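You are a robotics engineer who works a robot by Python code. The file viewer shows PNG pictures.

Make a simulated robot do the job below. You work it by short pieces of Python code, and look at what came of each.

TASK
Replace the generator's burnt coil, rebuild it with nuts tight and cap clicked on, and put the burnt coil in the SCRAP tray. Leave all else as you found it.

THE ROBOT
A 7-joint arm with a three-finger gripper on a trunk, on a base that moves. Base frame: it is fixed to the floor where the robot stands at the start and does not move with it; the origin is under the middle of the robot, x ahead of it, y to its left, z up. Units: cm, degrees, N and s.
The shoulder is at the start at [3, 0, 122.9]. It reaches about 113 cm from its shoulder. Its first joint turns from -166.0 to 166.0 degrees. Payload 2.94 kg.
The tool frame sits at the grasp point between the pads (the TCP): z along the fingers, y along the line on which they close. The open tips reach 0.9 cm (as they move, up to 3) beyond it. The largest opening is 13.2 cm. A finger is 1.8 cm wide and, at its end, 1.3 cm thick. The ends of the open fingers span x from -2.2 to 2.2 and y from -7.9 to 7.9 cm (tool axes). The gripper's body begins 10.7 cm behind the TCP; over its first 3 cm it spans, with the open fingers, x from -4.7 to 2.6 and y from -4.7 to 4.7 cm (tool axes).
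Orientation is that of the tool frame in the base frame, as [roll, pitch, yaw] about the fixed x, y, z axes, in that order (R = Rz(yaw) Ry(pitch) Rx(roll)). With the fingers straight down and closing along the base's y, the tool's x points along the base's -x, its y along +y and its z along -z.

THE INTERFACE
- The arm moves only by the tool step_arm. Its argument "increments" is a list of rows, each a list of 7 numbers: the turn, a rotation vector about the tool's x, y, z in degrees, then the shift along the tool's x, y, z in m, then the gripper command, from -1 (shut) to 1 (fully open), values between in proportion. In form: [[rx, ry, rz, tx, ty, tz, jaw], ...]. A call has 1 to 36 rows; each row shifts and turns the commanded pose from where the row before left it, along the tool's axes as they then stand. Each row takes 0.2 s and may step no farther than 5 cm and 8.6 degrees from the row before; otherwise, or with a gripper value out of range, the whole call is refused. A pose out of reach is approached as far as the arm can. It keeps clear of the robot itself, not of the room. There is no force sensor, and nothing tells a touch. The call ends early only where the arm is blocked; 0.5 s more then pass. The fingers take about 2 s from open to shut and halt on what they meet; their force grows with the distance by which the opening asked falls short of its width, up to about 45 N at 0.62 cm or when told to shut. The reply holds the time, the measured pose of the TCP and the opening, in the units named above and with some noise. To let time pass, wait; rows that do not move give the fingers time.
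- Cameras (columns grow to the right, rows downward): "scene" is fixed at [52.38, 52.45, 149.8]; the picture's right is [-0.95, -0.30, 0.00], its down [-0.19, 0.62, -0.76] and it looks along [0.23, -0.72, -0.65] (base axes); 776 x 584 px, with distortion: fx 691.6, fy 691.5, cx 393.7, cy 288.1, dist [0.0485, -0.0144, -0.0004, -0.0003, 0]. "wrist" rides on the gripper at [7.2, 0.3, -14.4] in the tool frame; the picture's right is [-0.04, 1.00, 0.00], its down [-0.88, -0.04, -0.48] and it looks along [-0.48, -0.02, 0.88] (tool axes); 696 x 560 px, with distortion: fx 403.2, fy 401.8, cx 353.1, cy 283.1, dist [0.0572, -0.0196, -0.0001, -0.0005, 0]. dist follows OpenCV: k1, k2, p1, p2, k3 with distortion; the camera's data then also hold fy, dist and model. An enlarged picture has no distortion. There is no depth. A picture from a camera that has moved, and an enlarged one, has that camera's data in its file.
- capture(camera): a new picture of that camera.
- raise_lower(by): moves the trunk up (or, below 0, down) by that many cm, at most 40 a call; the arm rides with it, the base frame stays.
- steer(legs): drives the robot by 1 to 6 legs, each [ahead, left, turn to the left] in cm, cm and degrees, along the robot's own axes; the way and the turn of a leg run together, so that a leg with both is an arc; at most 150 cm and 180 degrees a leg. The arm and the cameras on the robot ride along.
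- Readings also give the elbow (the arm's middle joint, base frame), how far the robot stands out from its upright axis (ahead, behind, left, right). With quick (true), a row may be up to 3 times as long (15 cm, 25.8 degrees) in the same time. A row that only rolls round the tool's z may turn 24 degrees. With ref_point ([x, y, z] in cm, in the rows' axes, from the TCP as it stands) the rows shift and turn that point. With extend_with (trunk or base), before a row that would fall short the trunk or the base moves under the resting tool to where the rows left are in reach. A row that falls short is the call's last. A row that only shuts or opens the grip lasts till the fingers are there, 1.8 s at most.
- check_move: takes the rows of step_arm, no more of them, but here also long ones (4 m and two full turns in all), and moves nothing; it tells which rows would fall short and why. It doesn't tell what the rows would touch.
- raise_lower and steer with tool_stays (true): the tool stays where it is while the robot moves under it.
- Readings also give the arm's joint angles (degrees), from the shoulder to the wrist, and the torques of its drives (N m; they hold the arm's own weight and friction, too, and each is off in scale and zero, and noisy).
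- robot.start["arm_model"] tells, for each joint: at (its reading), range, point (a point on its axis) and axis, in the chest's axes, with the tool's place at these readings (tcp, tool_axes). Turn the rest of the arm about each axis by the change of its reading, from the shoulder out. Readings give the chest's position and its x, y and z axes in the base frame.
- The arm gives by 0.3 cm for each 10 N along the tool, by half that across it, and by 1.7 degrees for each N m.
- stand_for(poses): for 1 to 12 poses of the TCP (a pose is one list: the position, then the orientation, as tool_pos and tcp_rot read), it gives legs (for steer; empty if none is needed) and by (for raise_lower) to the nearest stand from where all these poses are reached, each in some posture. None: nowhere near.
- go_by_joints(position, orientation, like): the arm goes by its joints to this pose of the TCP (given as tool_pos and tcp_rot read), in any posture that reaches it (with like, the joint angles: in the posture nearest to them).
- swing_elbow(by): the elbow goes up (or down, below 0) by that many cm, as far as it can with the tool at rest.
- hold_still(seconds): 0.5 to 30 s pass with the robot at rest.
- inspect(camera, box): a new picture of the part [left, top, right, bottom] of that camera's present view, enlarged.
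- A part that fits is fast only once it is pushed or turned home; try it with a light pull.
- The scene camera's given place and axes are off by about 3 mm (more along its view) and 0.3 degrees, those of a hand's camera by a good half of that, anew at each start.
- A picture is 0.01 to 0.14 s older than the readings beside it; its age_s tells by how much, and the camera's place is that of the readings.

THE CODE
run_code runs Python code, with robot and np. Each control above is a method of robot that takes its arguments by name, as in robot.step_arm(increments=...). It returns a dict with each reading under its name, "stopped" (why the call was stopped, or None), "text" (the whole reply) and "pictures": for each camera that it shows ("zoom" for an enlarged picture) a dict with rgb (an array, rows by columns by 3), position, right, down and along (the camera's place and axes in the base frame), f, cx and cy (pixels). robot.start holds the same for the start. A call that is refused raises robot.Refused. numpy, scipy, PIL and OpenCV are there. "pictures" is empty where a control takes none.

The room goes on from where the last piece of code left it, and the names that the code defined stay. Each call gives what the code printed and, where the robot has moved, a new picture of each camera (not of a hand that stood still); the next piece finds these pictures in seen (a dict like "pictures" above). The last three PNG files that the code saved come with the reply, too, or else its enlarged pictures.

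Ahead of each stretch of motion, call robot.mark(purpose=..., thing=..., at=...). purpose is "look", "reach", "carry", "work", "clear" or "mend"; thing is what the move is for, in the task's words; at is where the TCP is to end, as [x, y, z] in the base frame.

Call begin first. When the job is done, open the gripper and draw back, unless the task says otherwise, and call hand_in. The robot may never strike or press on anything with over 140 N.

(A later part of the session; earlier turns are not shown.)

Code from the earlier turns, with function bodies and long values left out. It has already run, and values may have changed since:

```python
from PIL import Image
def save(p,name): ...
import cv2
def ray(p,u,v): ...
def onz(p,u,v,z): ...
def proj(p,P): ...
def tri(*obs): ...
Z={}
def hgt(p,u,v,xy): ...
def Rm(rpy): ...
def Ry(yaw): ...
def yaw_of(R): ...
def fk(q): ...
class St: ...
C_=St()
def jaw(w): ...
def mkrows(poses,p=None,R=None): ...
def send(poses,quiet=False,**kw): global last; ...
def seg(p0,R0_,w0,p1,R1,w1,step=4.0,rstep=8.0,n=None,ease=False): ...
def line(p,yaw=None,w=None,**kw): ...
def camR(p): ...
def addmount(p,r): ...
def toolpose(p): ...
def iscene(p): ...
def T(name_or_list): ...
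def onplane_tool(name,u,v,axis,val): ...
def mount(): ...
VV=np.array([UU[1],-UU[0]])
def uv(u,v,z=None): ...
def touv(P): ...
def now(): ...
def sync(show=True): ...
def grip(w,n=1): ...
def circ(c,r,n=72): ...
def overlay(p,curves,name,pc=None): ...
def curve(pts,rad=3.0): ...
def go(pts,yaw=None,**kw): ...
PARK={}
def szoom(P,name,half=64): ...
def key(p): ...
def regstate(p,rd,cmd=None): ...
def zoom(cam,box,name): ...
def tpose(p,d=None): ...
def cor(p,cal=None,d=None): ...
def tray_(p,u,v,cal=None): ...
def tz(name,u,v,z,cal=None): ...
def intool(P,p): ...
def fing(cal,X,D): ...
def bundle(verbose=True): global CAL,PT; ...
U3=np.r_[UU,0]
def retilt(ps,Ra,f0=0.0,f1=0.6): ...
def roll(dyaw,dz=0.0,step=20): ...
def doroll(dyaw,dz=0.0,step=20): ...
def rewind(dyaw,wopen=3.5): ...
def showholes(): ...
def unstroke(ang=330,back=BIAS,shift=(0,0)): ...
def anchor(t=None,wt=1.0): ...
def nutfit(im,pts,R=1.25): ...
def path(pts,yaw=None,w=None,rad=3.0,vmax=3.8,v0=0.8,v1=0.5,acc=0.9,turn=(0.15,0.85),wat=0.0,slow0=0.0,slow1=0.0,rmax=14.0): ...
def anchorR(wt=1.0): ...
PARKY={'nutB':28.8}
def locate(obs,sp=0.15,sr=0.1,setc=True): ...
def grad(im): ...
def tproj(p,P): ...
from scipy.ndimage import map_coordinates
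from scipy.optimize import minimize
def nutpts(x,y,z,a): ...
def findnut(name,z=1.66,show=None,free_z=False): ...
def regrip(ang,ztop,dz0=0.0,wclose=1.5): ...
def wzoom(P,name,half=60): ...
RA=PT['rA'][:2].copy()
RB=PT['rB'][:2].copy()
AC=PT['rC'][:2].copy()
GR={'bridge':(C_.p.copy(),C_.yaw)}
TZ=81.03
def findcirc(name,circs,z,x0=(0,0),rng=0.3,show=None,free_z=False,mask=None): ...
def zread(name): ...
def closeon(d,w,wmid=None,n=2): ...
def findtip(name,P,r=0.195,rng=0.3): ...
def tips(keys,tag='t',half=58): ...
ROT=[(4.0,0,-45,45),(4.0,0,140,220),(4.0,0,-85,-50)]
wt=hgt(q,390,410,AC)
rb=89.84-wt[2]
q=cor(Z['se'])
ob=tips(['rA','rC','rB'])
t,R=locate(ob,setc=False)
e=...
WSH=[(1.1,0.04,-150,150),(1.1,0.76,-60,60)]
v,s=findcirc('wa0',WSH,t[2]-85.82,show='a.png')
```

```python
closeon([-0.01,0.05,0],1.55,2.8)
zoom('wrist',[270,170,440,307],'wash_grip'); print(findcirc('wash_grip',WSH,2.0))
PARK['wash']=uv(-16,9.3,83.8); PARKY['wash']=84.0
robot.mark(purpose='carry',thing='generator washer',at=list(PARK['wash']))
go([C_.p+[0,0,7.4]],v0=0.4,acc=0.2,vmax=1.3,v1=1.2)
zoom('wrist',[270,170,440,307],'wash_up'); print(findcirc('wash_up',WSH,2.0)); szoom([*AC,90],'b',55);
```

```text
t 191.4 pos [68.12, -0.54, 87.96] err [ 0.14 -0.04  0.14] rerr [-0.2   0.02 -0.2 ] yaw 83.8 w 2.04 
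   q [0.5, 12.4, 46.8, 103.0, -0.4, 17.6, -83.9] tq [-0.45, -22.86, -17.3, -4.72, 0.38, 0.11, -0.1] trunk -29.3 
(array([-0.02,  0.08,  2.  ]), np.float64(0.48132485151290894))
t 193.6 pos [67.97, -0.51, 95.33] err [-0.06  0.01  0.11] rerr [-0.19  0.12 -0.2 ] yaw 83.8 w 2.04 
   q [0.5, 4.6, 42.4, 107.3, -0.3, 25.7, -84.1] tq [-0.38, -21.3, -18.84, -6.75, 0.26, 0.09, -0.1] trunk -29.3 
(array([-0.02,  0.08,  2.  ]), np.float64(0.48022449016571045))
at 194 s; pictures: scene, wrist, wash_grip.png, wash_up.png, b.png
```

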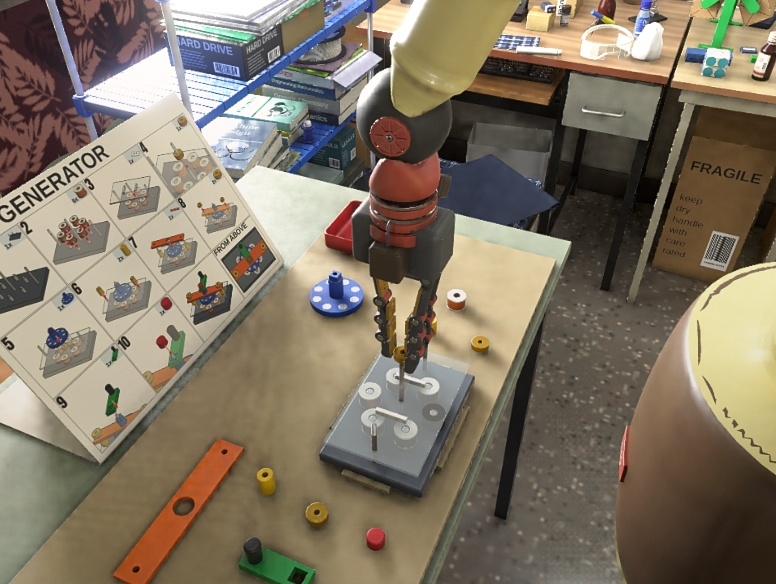

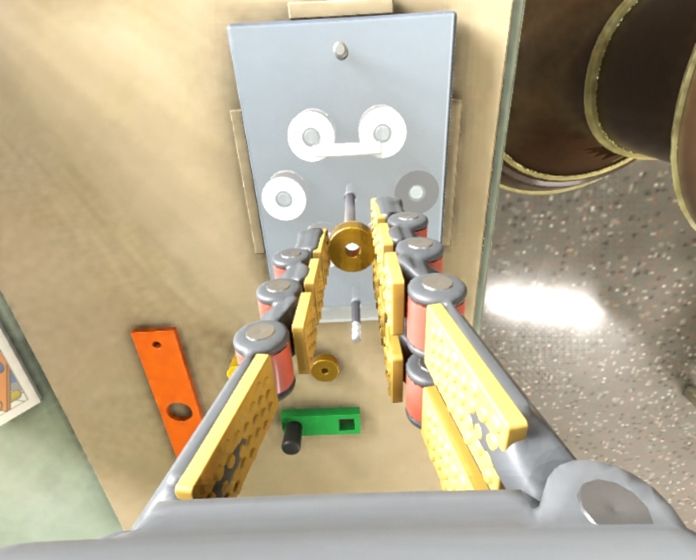

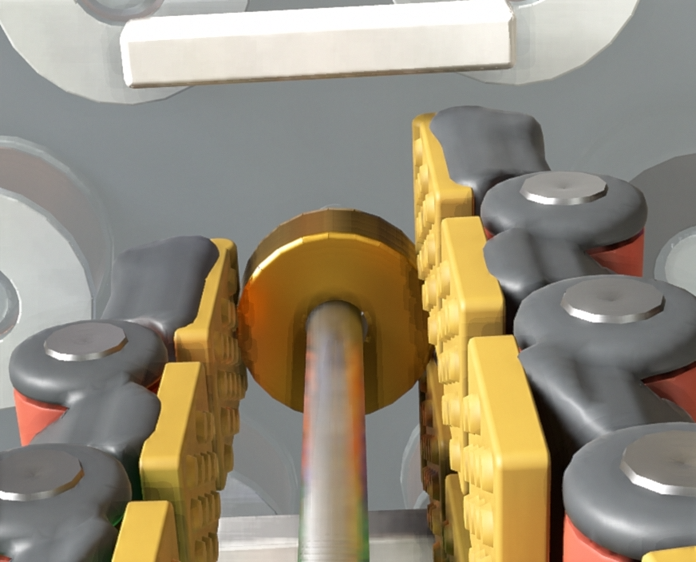

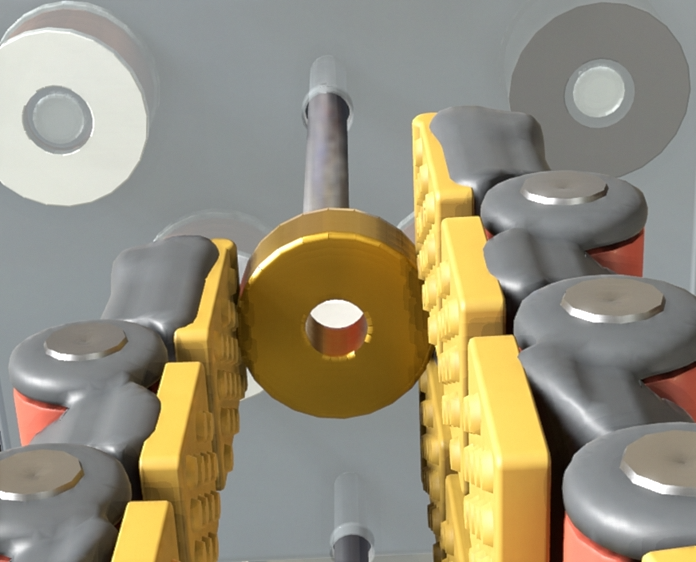

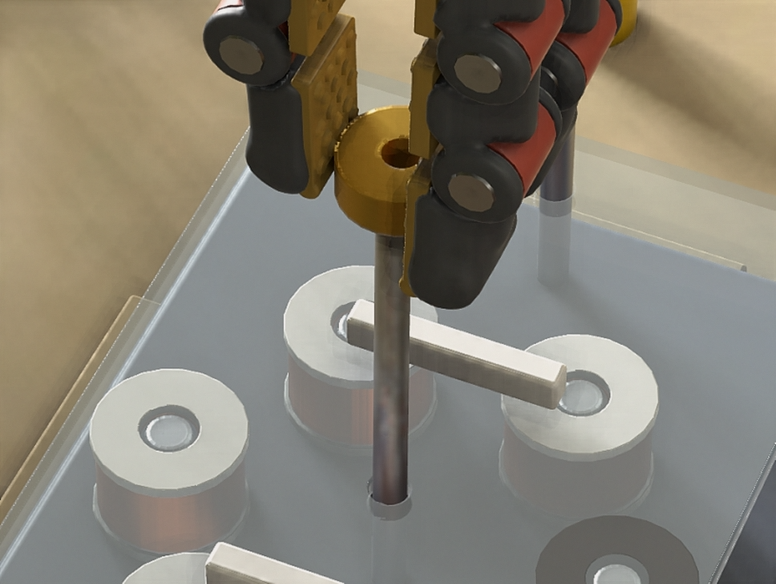

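```python
anchor(C_.p+[0,0,0.07])
go([C_.p+[0,0,1.2],uv(-16,9.3,95),PARK['wash']],rad=[1.1,7],v0=1.0)
zoom('wrist',[270,170,440,307],'a')
robot.mark(purpose='clear',thing='generator washer',at=list(C_.p))
grip(3.6)
zoom('wrist',[270,170,440,307],'wash_rel'); print(findcirc('a',WSH,2.0),findcirc('wash_rel',WSH,2.0))
robot.mark(purpose='reach',thing='clear plate',at=[*AC,87.7])
go([uv(-16,9.3,96.5),[*AC,97],[*AC,89.5]],yaw=-5.85,w=8.0,wat=0.2,rad=[6,2.2],v1=0.7,turn=(0.2,0.8))
ob=tips(['rA','rC','rB']); t,R=locate(ob,setc=False)
zoom('wrist',[200,130,500,371],'pl0'); szoom([*AC,87],'b',64);
```

```text
anchor [0.   0.   0.07] -> [68.03 -0.52 95.29]
t 196.9 pos [75.32, -17.39, 83.84] err [-0.15  0.08  0.04] rerr [-0.1   0.01 -0.2 ] yaw 83.8 w 2.04 
   q [19.0, 27.1, 42.1, 87.3, -0.2, 23.3, -102.7] tq [-0.96, -28.8, -18.46, -5.33, 0.46, 0.2, -0.16] trunk -29.3 
t 197.9 pos [75.31, -17.43, 83.83] err [-0.16  0.04  0.03] rerr [-0.01 -0.1  -0.3 ] yaw 83.7 w 3.61 
   q [19.1, 27.0, 42.2, 87.3, 0.2, 23.1, -103.2] tq [0.08, -28.09, -17.88, -4.97, 0.26, 0.3, -0.01] trunk -29.3 
(array([-0.02,  0.08,  2.  ]), np.float64(0.4720146656036377)) (array([-0.02,  0.08,  2.  ]), np.float64(0.4901563823223114))
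t 202.8 pos [67.96, -0.47, 89.55] err [-0.03  0.05  0.05] rerr [-0.2   0.02 -0.15] yaw -6.0 w 7.95 
   q [0.6, 10.4, 46.0, 104.3, -0.4, 19.2, 5.7] tq [-0.09, -23.6, -18.32, -5.51, 0.37, 0.06, -0.08] trunk -29.3 
rA px 343.3 292.7 score 0.62
rC px 334.5 291.9 score 0.43
rB px 341.6 285.7 score 0.27
located [67.86 -0.5  89.52] uv [ 0.04 -0.12 89.52] yaw -6.16 tilt [-0.09 -0.25] | vs readings [0.01 0.1  0.01] vs cmd [-0.12  0.02  0.02] res [-0.8 -0.2  1.6 -0.5 -0.6  0.7] sd [0.01 0.01 0.02]
at 203 s; pictures: scene, wrist, tips.png, pl0.png, b.png
```

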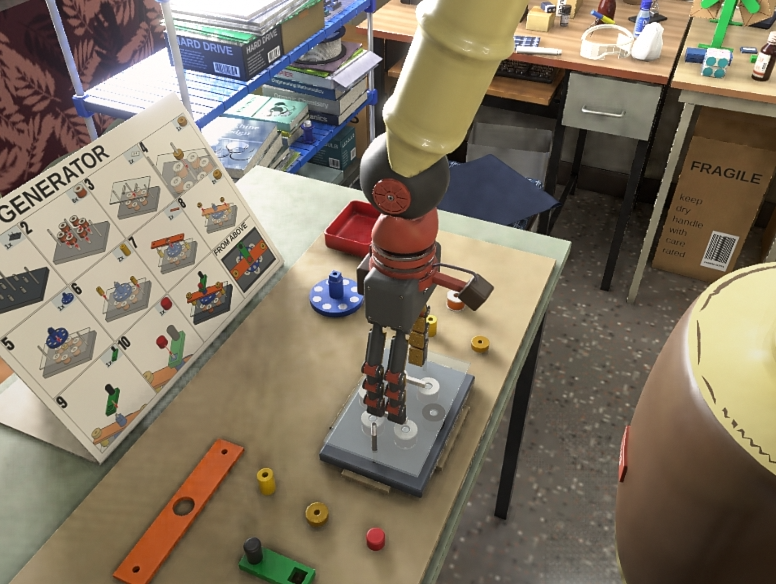

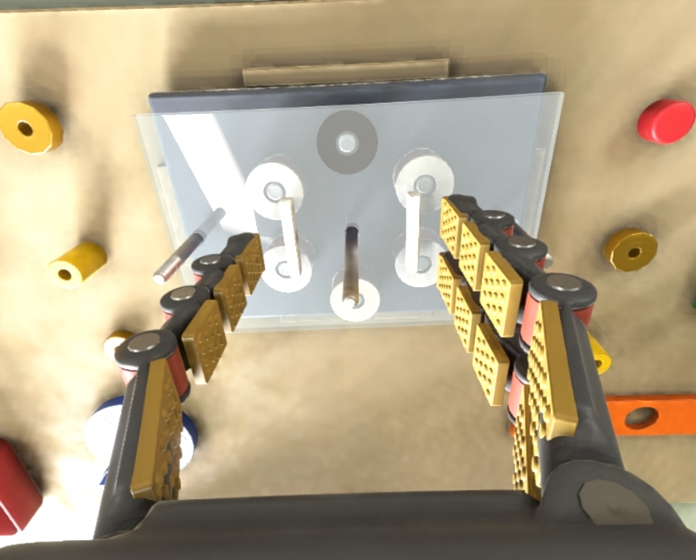

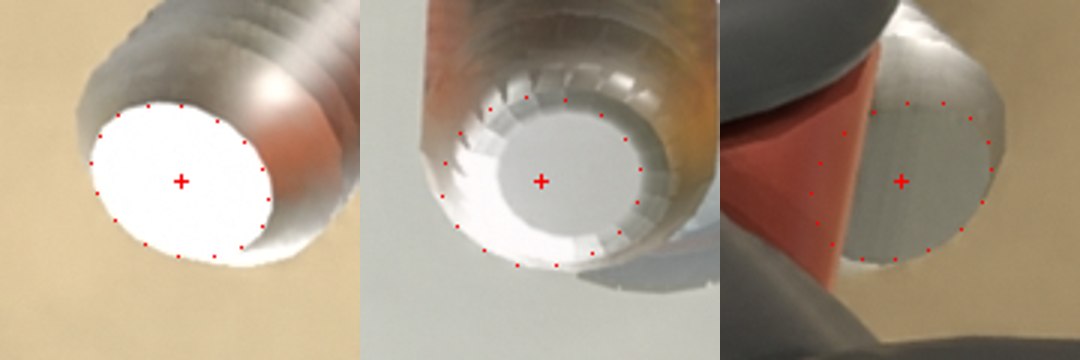

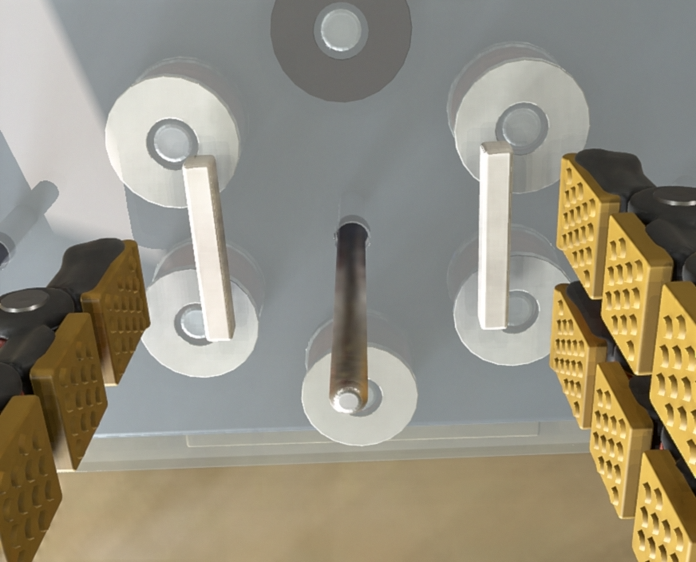

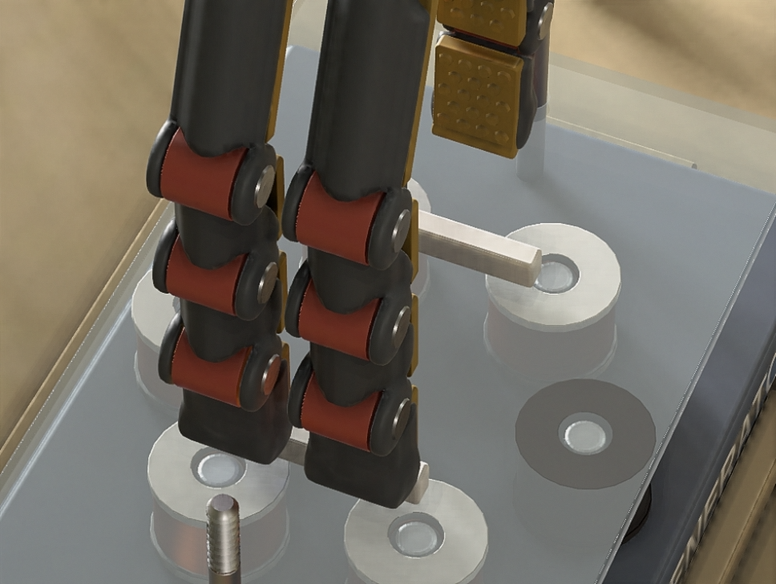

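```python
ob[1]=(ob[1][0],343.8,289.2,ob[1][3]); t,R=locate(ob,setc=False)
X,e=T([('b',515,157),('pl0',136,241)]); print('tip',intool(X,Z['pl0']),e)
print('by x=0.9:',[tz('pl0',136,241,z) for z in (2.2,2.3,2.4,2.5)],[tz('pl0',563,155,z) for z in (2.2,2.3,2.4,2.5)])
zr=t[2]-85.83
P=np.array([tz('pl0',u,v,zr) for u,v in [(183,168),(208,341),(511,153),(505,329)]]); print(P,P.mean(0))
# coil pegs
for nm,(a,b) in dict(burnt=((585,436),(341,31)),c2=((554,273),(172,143)),c3=((417,539),(523,126))).items():
    X,e=T([('b',*a),('pl0',*b)]); print(nm,X,touv(X),e)
def findtip(name,P,r=0.195,rng=0.3):
    p=Z[name]; q=cor(p); G=cv2.GaussianBlur(grad(p['rgb']),(0,0),0.8)
    if P[2]>91: r=0.14
    E=circ([0,0,0],r,48)[:-1]
    def sc(v):
        u=proj(q,E+np.array(P)+[v[0],v[1],0]); g=map_coordinates(G,[u[:,1],u[:,0]],order=1)
        u2=proj(q,np.r_[E*0.7,E*0.35]+np.array(P)+[v[0],v[1],0]); g2=map_coordinates(G,[u2[:,1],u2[:,0]],order=1)
        return -(np.sqrt(g).mean()-1.5*np.sqrt(g2).mean())
    best=min((sc([x,y]),x,y) for x in np.arange(-rng,rng+.01,.015) for y in np.arange(-rng,rng+.01,.015))
    v0=np.array(best[1:]); s=minimize(sc,v0,method='Nelder-Mead',options=dict(initial_simplex=np.r_[[v0],v0+0.02*np.eye(2)],xatol=1e-3,fatol=1e-5))
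    c=np.array(P)+[*s.x,0]; return proj(q,c),-s.fun,proj(q,E+c)
print(findtip('trC',PT['rC'])[:2])
```

```text
located [67.86 -0.52 89.52] uv [ 0.02 -0.12 89.52] yaw -6.11 tilt [-0.09 -0.15] | vs readings [0.01 0.08 0.01] vs cmd [-0.12 -0.    0.02] res [ 0.1 -0.5 -0.2  0.1  0.1  0.4] sd [0.01 0.01 0.02]
tip [ 0.9  -3.96  2.16] [0.02 0.02]
by x=0.9: [array([ 0.87, -3.97,  2.2 ]), array([ 0.83, -4.  ,  2.3 ]), array([ 0.79, -4.03,  2.4 ]), array([ 0.75, -4.05,  2.5 ])] [array([2.17, 3.98, 2.2 ]), array([2.14, 4.  , 2.3 ]), array([2.11, 4.02, 2.4 ]), array([2.08, 4.04, 2.5 ])]
[[ 1.79 -3.2   3.69]
 [-2.08 -3.16  3.69]
 [ 1.8   3.28  3.69]
 [-2.08  3.28  3.69]] [-0.14  0.05  3.69]
burnt [63.82 -0.07 84.62] [ 0.02 -4.19 84.62] [0.02 0.02]
c2 [65.49 -3.87 84.74] [-3.58 -2.12 84.74] [0. 0.]
c3 [66.24  3.35 84.64] [ 3.68 -2.16 84.64] [0.01 0.01]
(array([343.85, 288.6 ]), np.float64(0.3919461965560913))
at 203 s; pictures: none, as the robot has not moved
```

```python
anchor(t,0.9); C_.yaw=-6.1; C_.R=Ry(-6.1)
pc=(t+R@[-0.13,0.04,zr])[:2]; print(pc,AC)
go([[*pc,87.62]],yaw=-6.0,turn=(0,0.5),w=7.6,v0=0.6,vmax=0.8,v1=0.3)
grip(5.7)
ob=tips(['rA','rC','rB']); t,R=locate(ob,setc=False)
zoom('wrist',[120,60,580,430],'pl_grip'); szoom([*AC,87],'b',64);
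```

```text
anchor [-0.11 -0.    0.02] -> [67.87 -0.52 89.52]
[67.99 -0.5 ] [67.99 -0.52]
t 203.8 pos [68.05, -0.54, 87.62] err [ 0.06 -0.04  0.  ] rerr [-0.12 -0.19 -0.  ] yaw -6.0 w 7.55 
   q [0.6, 12.5, 47.1, 103.0, -0.1, 17.0, 5.4] tq [-0.33, -23.75, -17.22, -4.57, 0.3, -0.03, -0.04] trunk -29.3 
t 204.9 pos [68.08, -0.41, 87.66] err [0.09 0.09 0.04] rerr [-0.01 -0.1  -0.  ] yaw -6.0 w 6.56 
   q [0.6, 12.5, 46.9, 102.9, 0.2, 17.3, 5.2] tq [-0.3, -21.51, -16.68, -4.93, 0.21, 0.17, 0.0] trunk -29.3 
rA px 341.5 275.2 score 0.56
rC px 339.5 269.5 score 0.39
rB px 329.5 269.9 score 0.38
located [67.99 -0.45 87.76] uv [ 0.1  -0.01 87.76] yaw -6.07 tilt [0.1  0.07] | vs readings [0.   0.08 0.13] vs cmd [-0.    0.06  0.14] res [ 0.1 -0.4 -0.2  0.3  0.2  0.1] sd [0.01 0.01 0.02]
at 205 s; pictures: scene, wrist, tips.png, pl_grip.png, b.png
```

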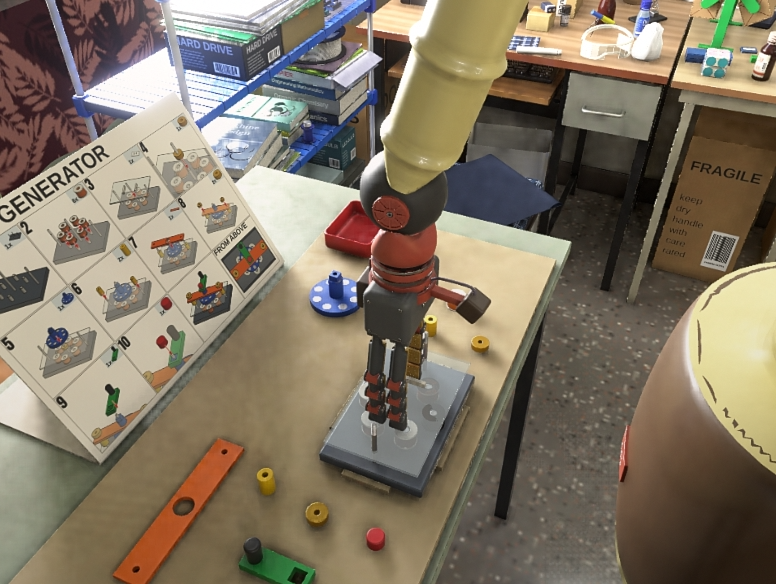

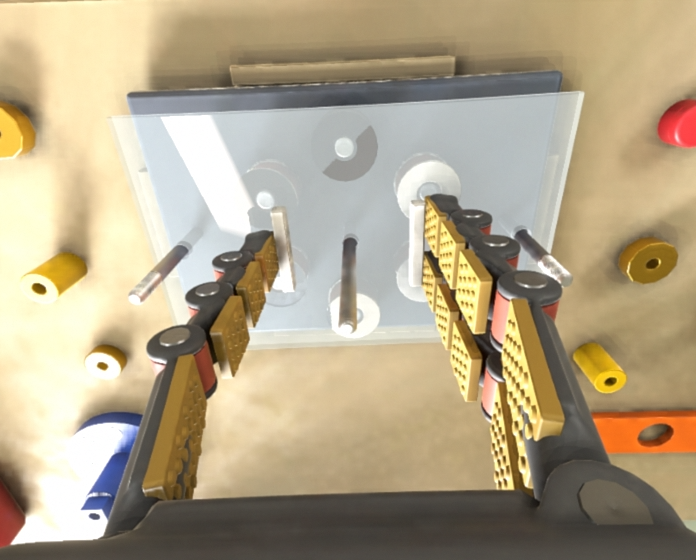

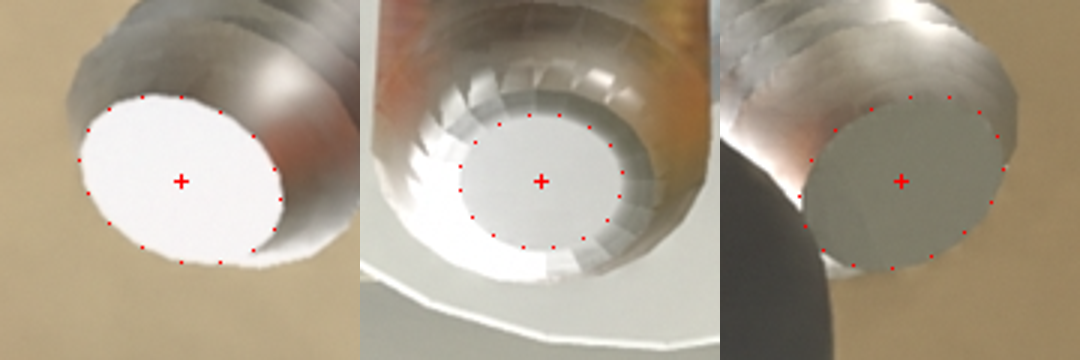

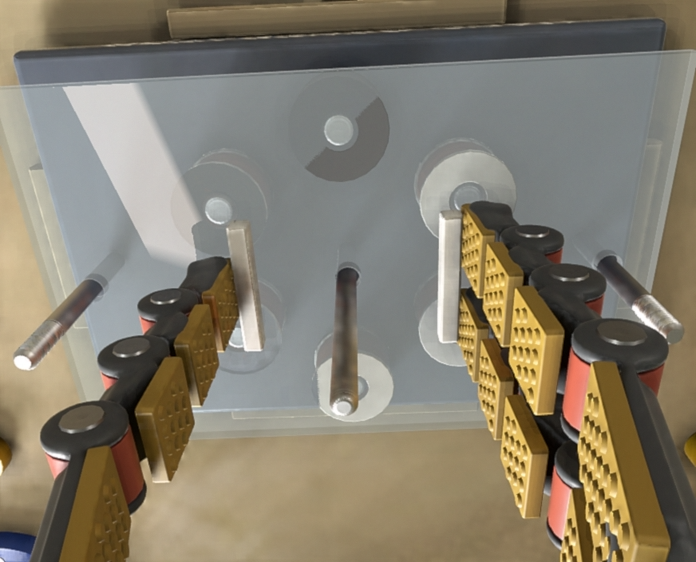

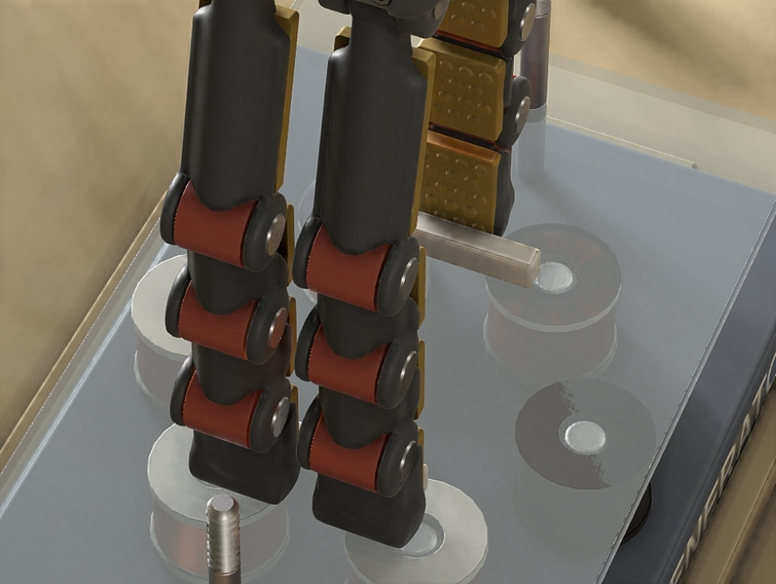

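```python
GR['plate']=(t.copy(),-6.07)
robot.mark(purpose='carry',thing='clear plate',at=list(C_.p+[0,0,8.3]))
go([C_.p+[0,0,1.6]],v0=0.3,acc=0.1,vmax=0.5,v1=0.5)
ob=tips(['rA','rC','rB']); t,R=locate(ob,setc=False)
def tiles(names,out='tiles.png',c=150):
    Image.fromarray(np.hstack([Z[n]['rgb'][281-c:281+c,348-c:348+c] for n in names])).resize((len(names)*400,400),Image.BICUBIC).save(out)
zp=t[2]-2.7
for k,P in (('hA',RA),('hC',AC),('hB',RB)): wzoom([*P,zp],k,50)
tiles(['hA','hC','hB']); szoom([*AC,85],'b',90);
```

```text
t 206.0 pos [68.05, -0.52, 89.16] err [ 0.06 -0.02 -0.06] rerr [-0.12 -0.19 -0.  ] yaw -6.0 w 6.56 
   q [0.6, 10.8, 46.2, 104.0, -0.2, 18.6, 5.5] tq [-0.1, -22.87, -18.2, -5.41, 0.22, 0.03, -0.04] trunk -29.3 
rA px 334.2 284.7 score 0.59
rC px 339.8 285.3 score 0.39
rB px 347.3 282.0 score 0.39
located [67.96 -0.47 89.13] uv [ 0.07 -0.03 89.13] yaw -6.05 tilt [ 0.17 -0.05] | vs readings [0.05 0.08 0.02] vs cmd [-0.03  0.03 -0.09] res [ 0.1 -0.5 -0.2  0.3  0.1  0.3] sd [0.01 0.01 0.02]
at 206 s; pictures: scene, wrist, hB.png, tiles.png, b.png
```

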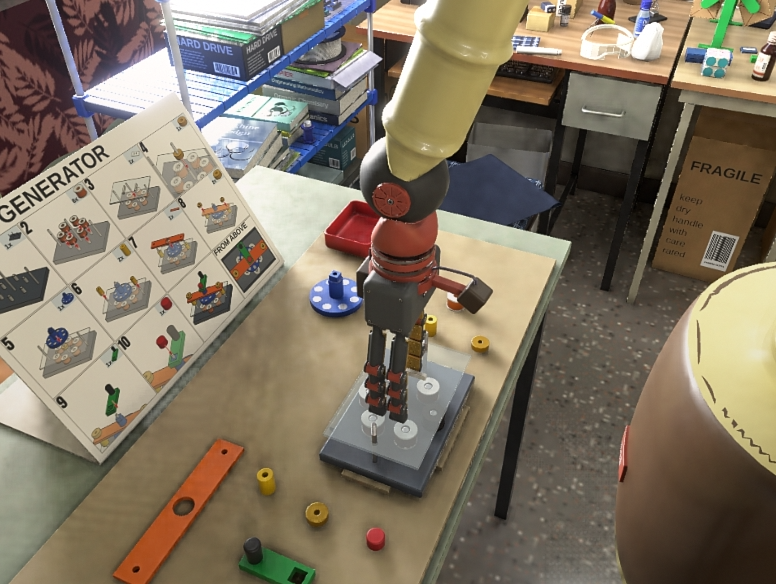

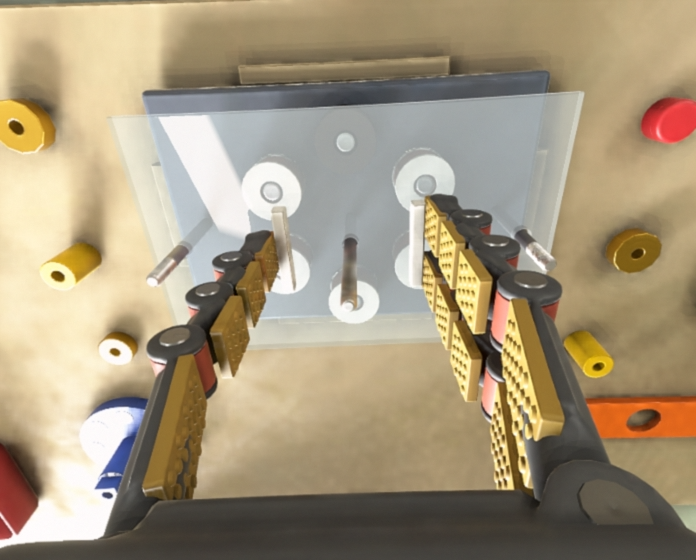

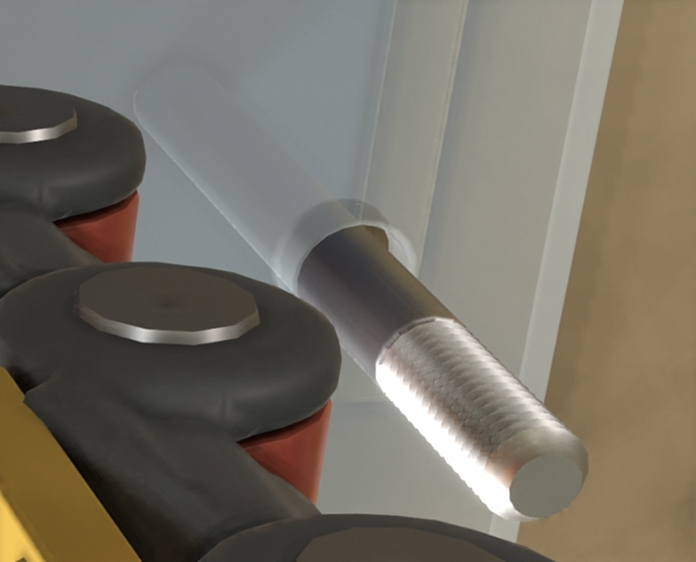

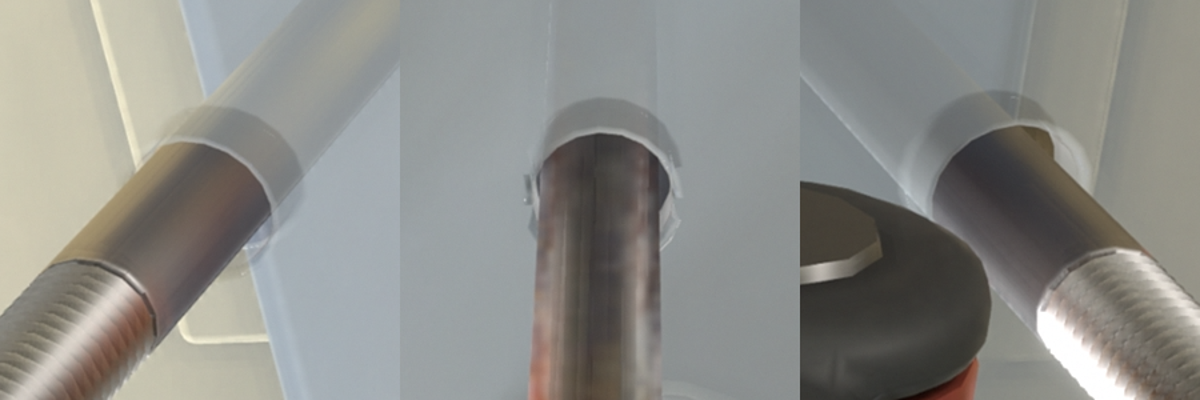

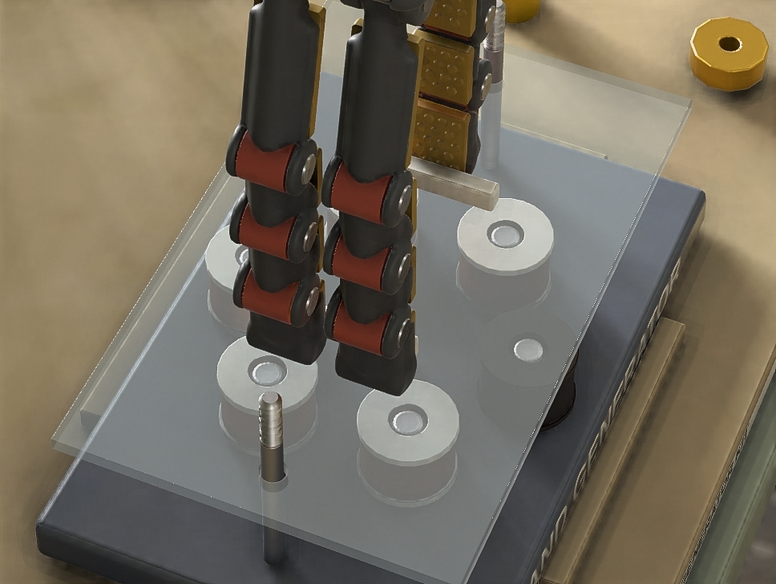

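```python
p0=C_.p-0.04*U3
go([p0+[0,0,0.6],p0+[0,0,6.6]],v0=0.5,acc=0.15,vmax=1.0,v1=0.9,rad=0.3)
ob=tips(['rA','rC','rB']); t,R=locate(ob,setc=False)
zp=t[2]-2.73
for k,P in (('hA',RA),('hC',AC),('hB',RB)): wzoom([*P,zp],k,50)
tiles(['hA','hC','hB']); szoom([*AC,88],'b',100);
```

```text
t 208.1 pos [68.0, -0.45, 95.92] err [0.01 0.09 0.1 ] rerr [-0.12 -0.19 -0.1 ] yaw -6.1 w 6.56 
   q [0.7, 4.0, 42.1, 107.5, -0.2, 26.0, 5.5] tq [-0.39, -22.27, -19.16, -7.19, 0.3, 0.08, -0.03] trunk -29.3 
rA px 350.5 281.9 score 0.30
rC px 351.7 277.0 score 0.28
rB px 355.0 277.4 score 0.32
located [67.96 -0.55 95.82] uv [-0.01 -0.02 95.82] yaw -6.12 tilt [ 0.13 -0.09] | vs readings [ 0.04 -0.06 -0.01] vs cmd [-0.02 -0.01  0.  ] res [ 0.3 -0.5 -0.6  0.6  0.2 -0.1] sd [0.02 0.02 0.03]
at 208 s; pictures: scene, wrist, hB.png, tiles.png, b.png
```

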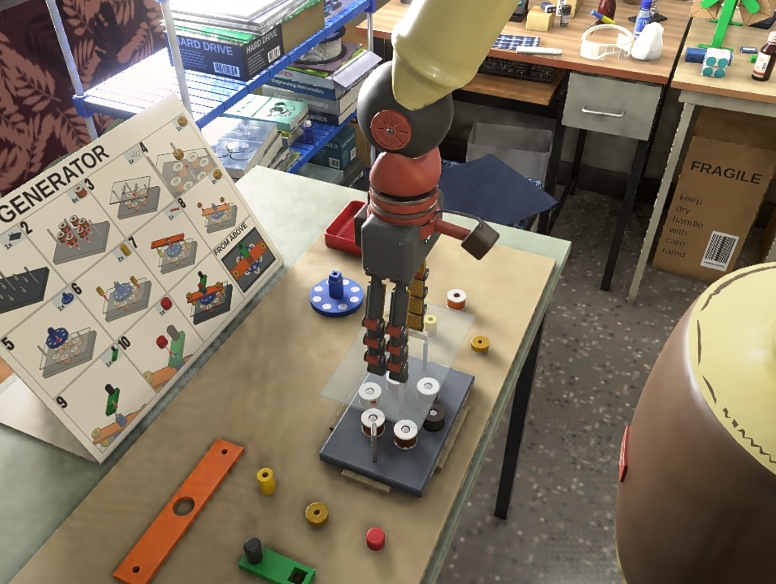

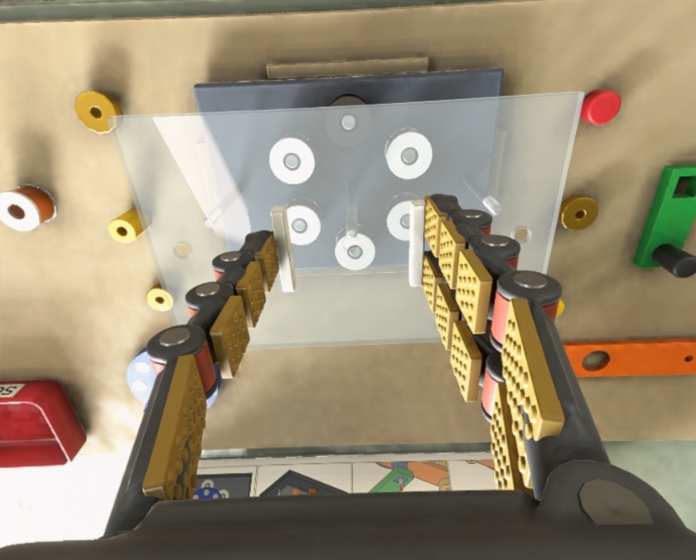

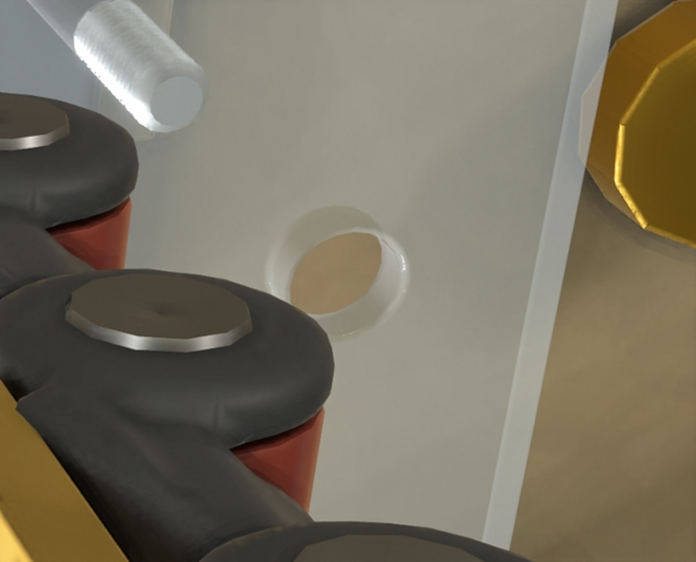

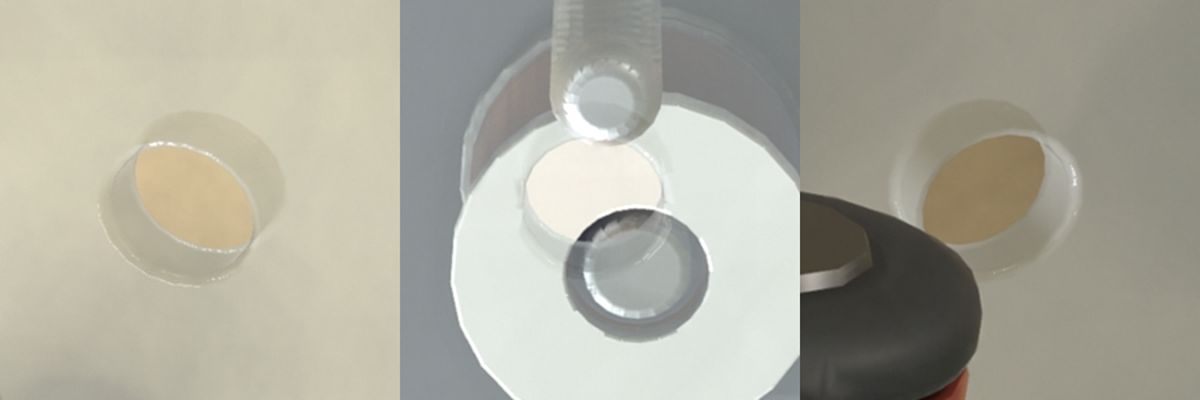

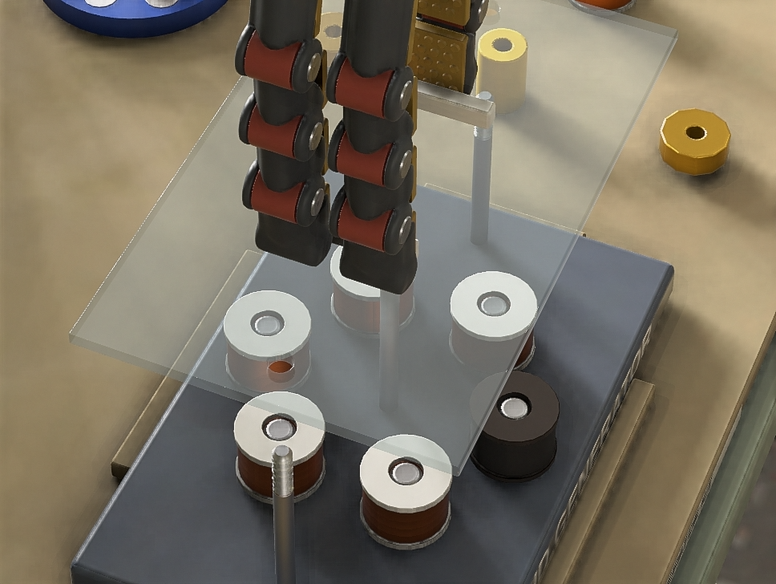

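```python
Z['ph_A'],Z['ph_C'],Z['ph_B']=Z['hA'],Z['hC'],Z['hB']
def tile2px(x,y,i): return 348-150+(x-400*i)*0.75, 281-150+y*0.75
for n,(x,y,i) in dict(ph_A=(195,196,0),ph_C=(594,188,1),ph_B=(984,189,2)).items(): print(n,tz(n,*tile2px(x,y,i),2.92))
PARK['plate']=uv(0,15.5,84.13); PARKY['plate']=-6.0
robot.mark(purpose='carry',thing='clear plate',at=list(PARK['plate']))
go([C_.p+[0,0,1.0],uv(0,15.5,96.3),PARK['plate']],rad=[0.9,6],v0=0.8,v1=0.35)
zoom('wrist',[120,60,580,430],'a')
robot.mark(purpose='clear',thing='clear plate',at=list(C_.p))
grip(7.6)
zoom('wrist',[120,60,580,430],'pl_rel'); szoom(uv(0,0,85),'sf',64);
```

```text
ph_A [-0.07 -7.81  2.92]
ph_C [-0.04 -0.    2.92]
ph_B [-0.    7.81  2.92]
t 210.6 pos [83.51, -2.22, 84.32] err [0.12 0.03 0.19] rerr [-0.12 -0.19 -0.  ] yaw -6.0 w 6.56 
   q [2.1, 32.1, 38.5, 80.5, -0.1, 28.3, 4.0] tq [-0.06, -32.96, -21.08, -7.63, 0.4, -0.06, -0.14] trunk -29.3 
t 211.6 pos [83.55, -2.22, 84.3] err [0.16 0.03 0.17] rerr [-0.21 -0.08 -0.  ] yaw -6.0 w 7.6 
   q [2.1, 32.3, 38.5, 80.4, -0.2, 28.4, 4.0] tq [-0.28, -32.7, -21.29, -7.09, 0.27, 0.06, -0.05] trunk -29.3
at 212 s; pictures: scene, wrist, a.png, pl_rel.png, sf.png
```

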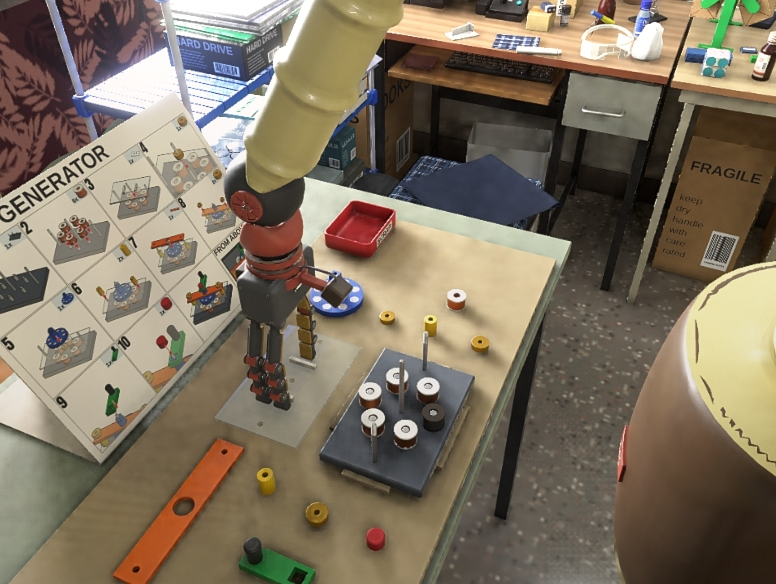

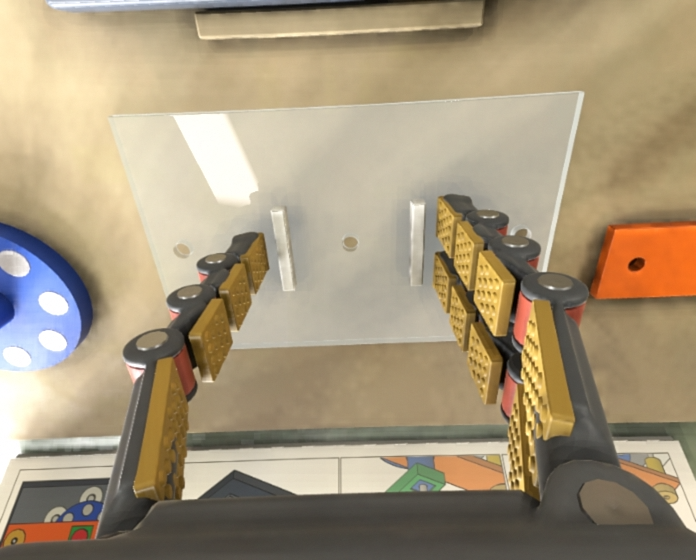

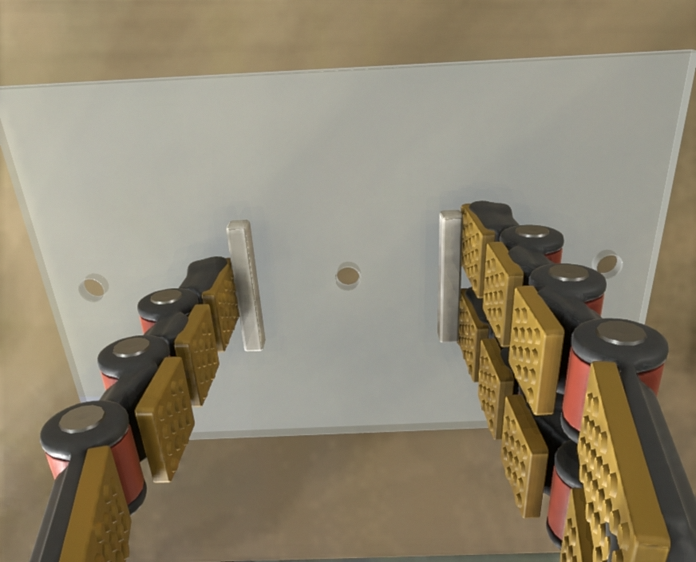

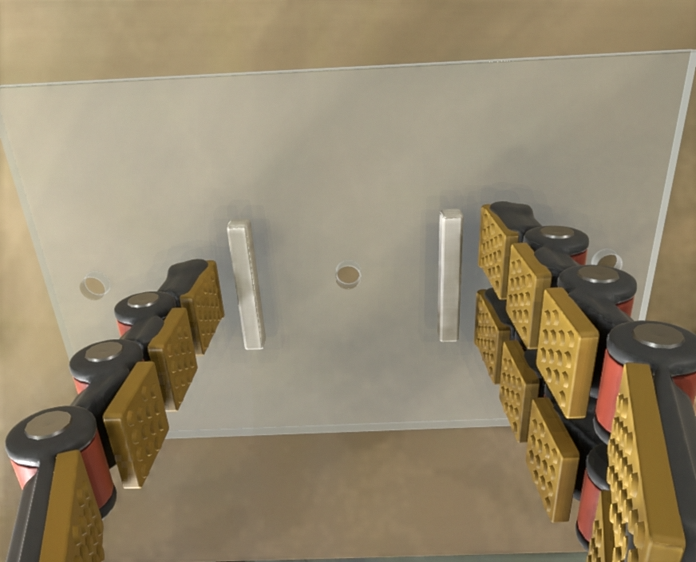

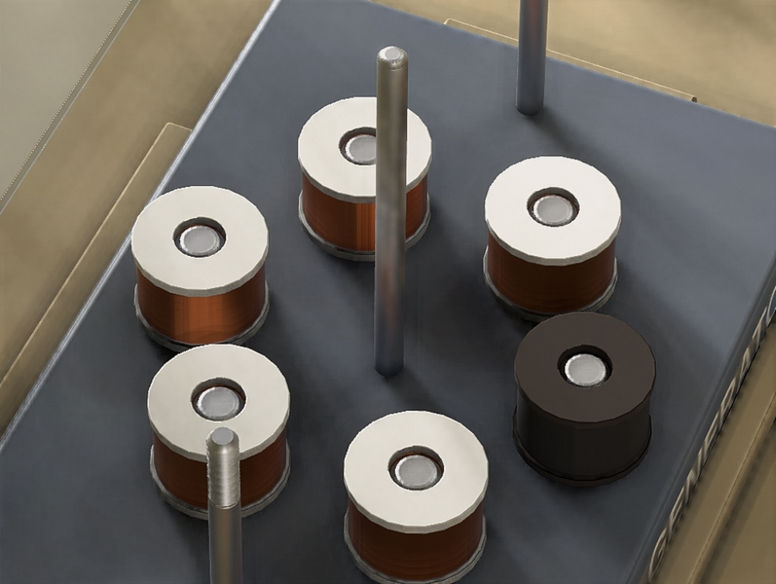

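```python
X,e=T([('zc',235,161),('w1tray',332,352)]); print('tray rim centre',X,e); TRAY=X
q=cor(Z['sf']); PEG=hgt(q,585,369,uv(0.02,-4.19)); print('peg top',PEG,'coil top',hgt(q,585,365,uv(0.02,-4.19)),'axle foot',hgt(q,389,367,AC))
anchor(C_.p+[0.06,0.03,0.1])
PG=np.array([63.82,-0.07])
robot.mark(purpose='reach',thing='burnt coil',at=[*PG,85.5])
go([uv(0,15.5,96.8),[*(PG-1.2*VV),97.3],[*(PG-0.5*VV),88.0]],yaw=84.0,w=3.3,wat=0.12,rad=[6,2.0],v1=0.7,turn=(0.1,0.72))
zoom('wrist',[230,130,470,323],'bc0'); szoom([*PG,86],'b',50);
```

```text
tray rim centre [ 85.77 -35.69  84.02] [0.04 0.04]
peg top [63.8  -0.07 84.63] coil top [63.81 -0.07 84.75] axle foot [67.97 -0.52 82.63]
anchor [0.06 0.03 0.1 ] -> [83.45 -2.22 84.23]
t 216.0 pos [63.43, -0.11, 87.85] err [ 0.11 -0.09 -0.15] rerr [-0.13 -0.29  0.2 ] yaw 84.2 w 3.31 
   q [0.0, 7.7, 49.6, 108.8, -0.3, 13.5, -83.8] tq [-0.66, -20.98, -17.03, -4.55, 0.21, 0.06, 0.03] trunk -29.3
at 216 s; pictures: scene, wrist, bc0.png, b.png
```

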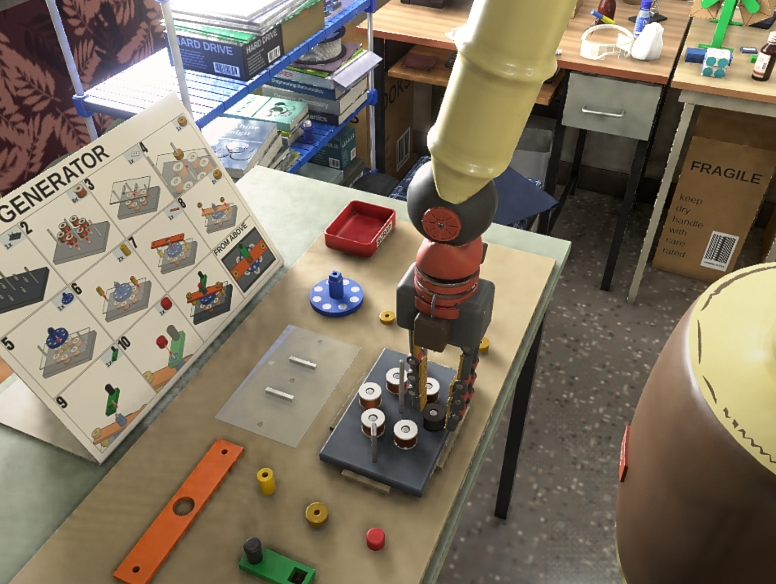

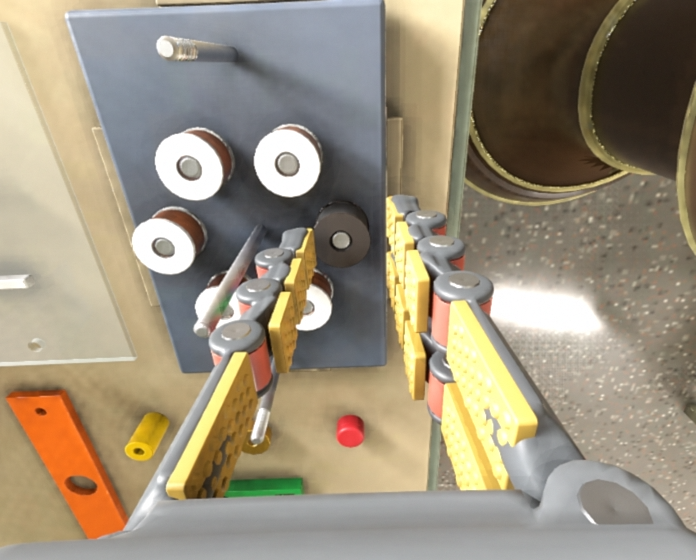

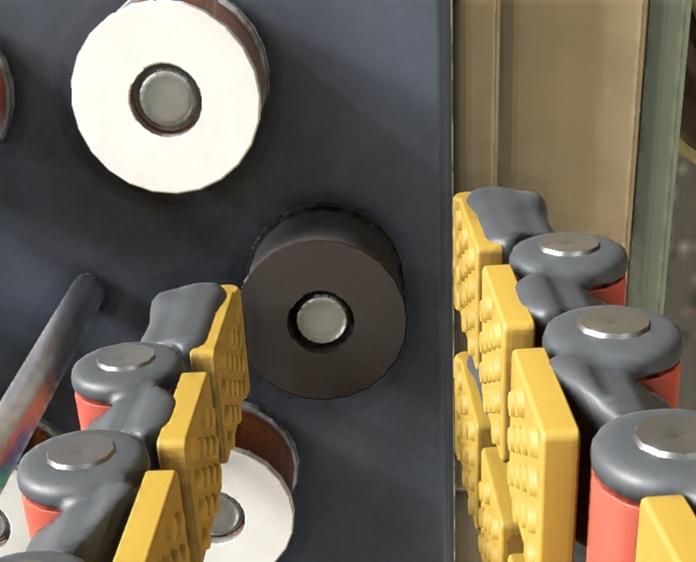

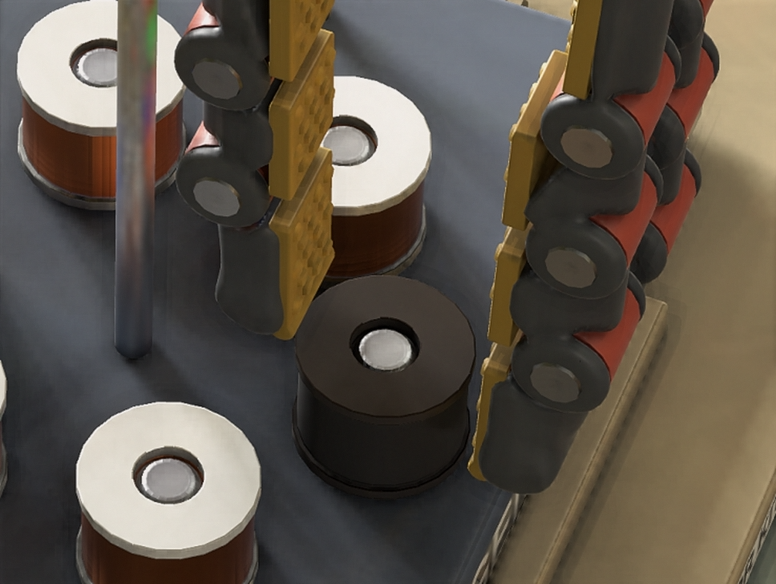

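```python
Z['sbc']=Z['b']
ob=tips(['rA','rC','rB']); t,R=locate(ob,setc=False)
X,e=T([('sbc',386,350),('bc0',321,317)]); print('peg',X,touv(X),e); PT['peg']=X
X2,e=T([('sbc',386,346),('bc0',323,319)]); print('coil',X2,e)
X3,e=T([('sbc',346,146),('bc0',167,97)]); print('peg2',X3,e); PT['peg2']=X3
COIL=[(1.39,0.0,-180,180),(1.39,1.95,-60,60)]
print(findcirc('bc0',COIL,t[2]-84.66,x0=(0,-0.4),show='a.png'))
print('J4 outer',tz('bc0',72,385,-0.12),tz('bc0',126,356,-0.12),'axle',intool([*AC,t[2]],Z['bc0']))
```

```text
rA px 343.9 275.7 score 0.51
rC px 344.0 278.2 score 0.19
rB px 349.5 282.6 score 0.40
located [63.36 -0.06 87.88] uv [-0.02 -4.65 87.88] yaw 84.02 tilt [ 0.23 -0.11] | vs readings [-0.    0.07  0.09] vs cmd [ 0.03 -0.04 -0.12] res [ 0.4 -0.1 -0.  -0.1 -0.5  0.3] sd [0.01 0.01 0.02]
peg [63.81 -0.1  84.56] [-0.01 -4.2  84.56] [0.02 0.02]
coil [63.79 -0.1  84.66] [0. 0.]
peg2 [65.49 -3.9  84.58] [0.02 0.02]
(array([-0.06, -0.46,  3.22]), np.float64(0.4390870928764343))
J4 outer [ 0.56 -3.71 -0.12] [ 0.95 -2.92 -0.12] axle [-0.02 -4.65  0.02]
at 216 s; pictures: trB.png, tips.png, a.png
```

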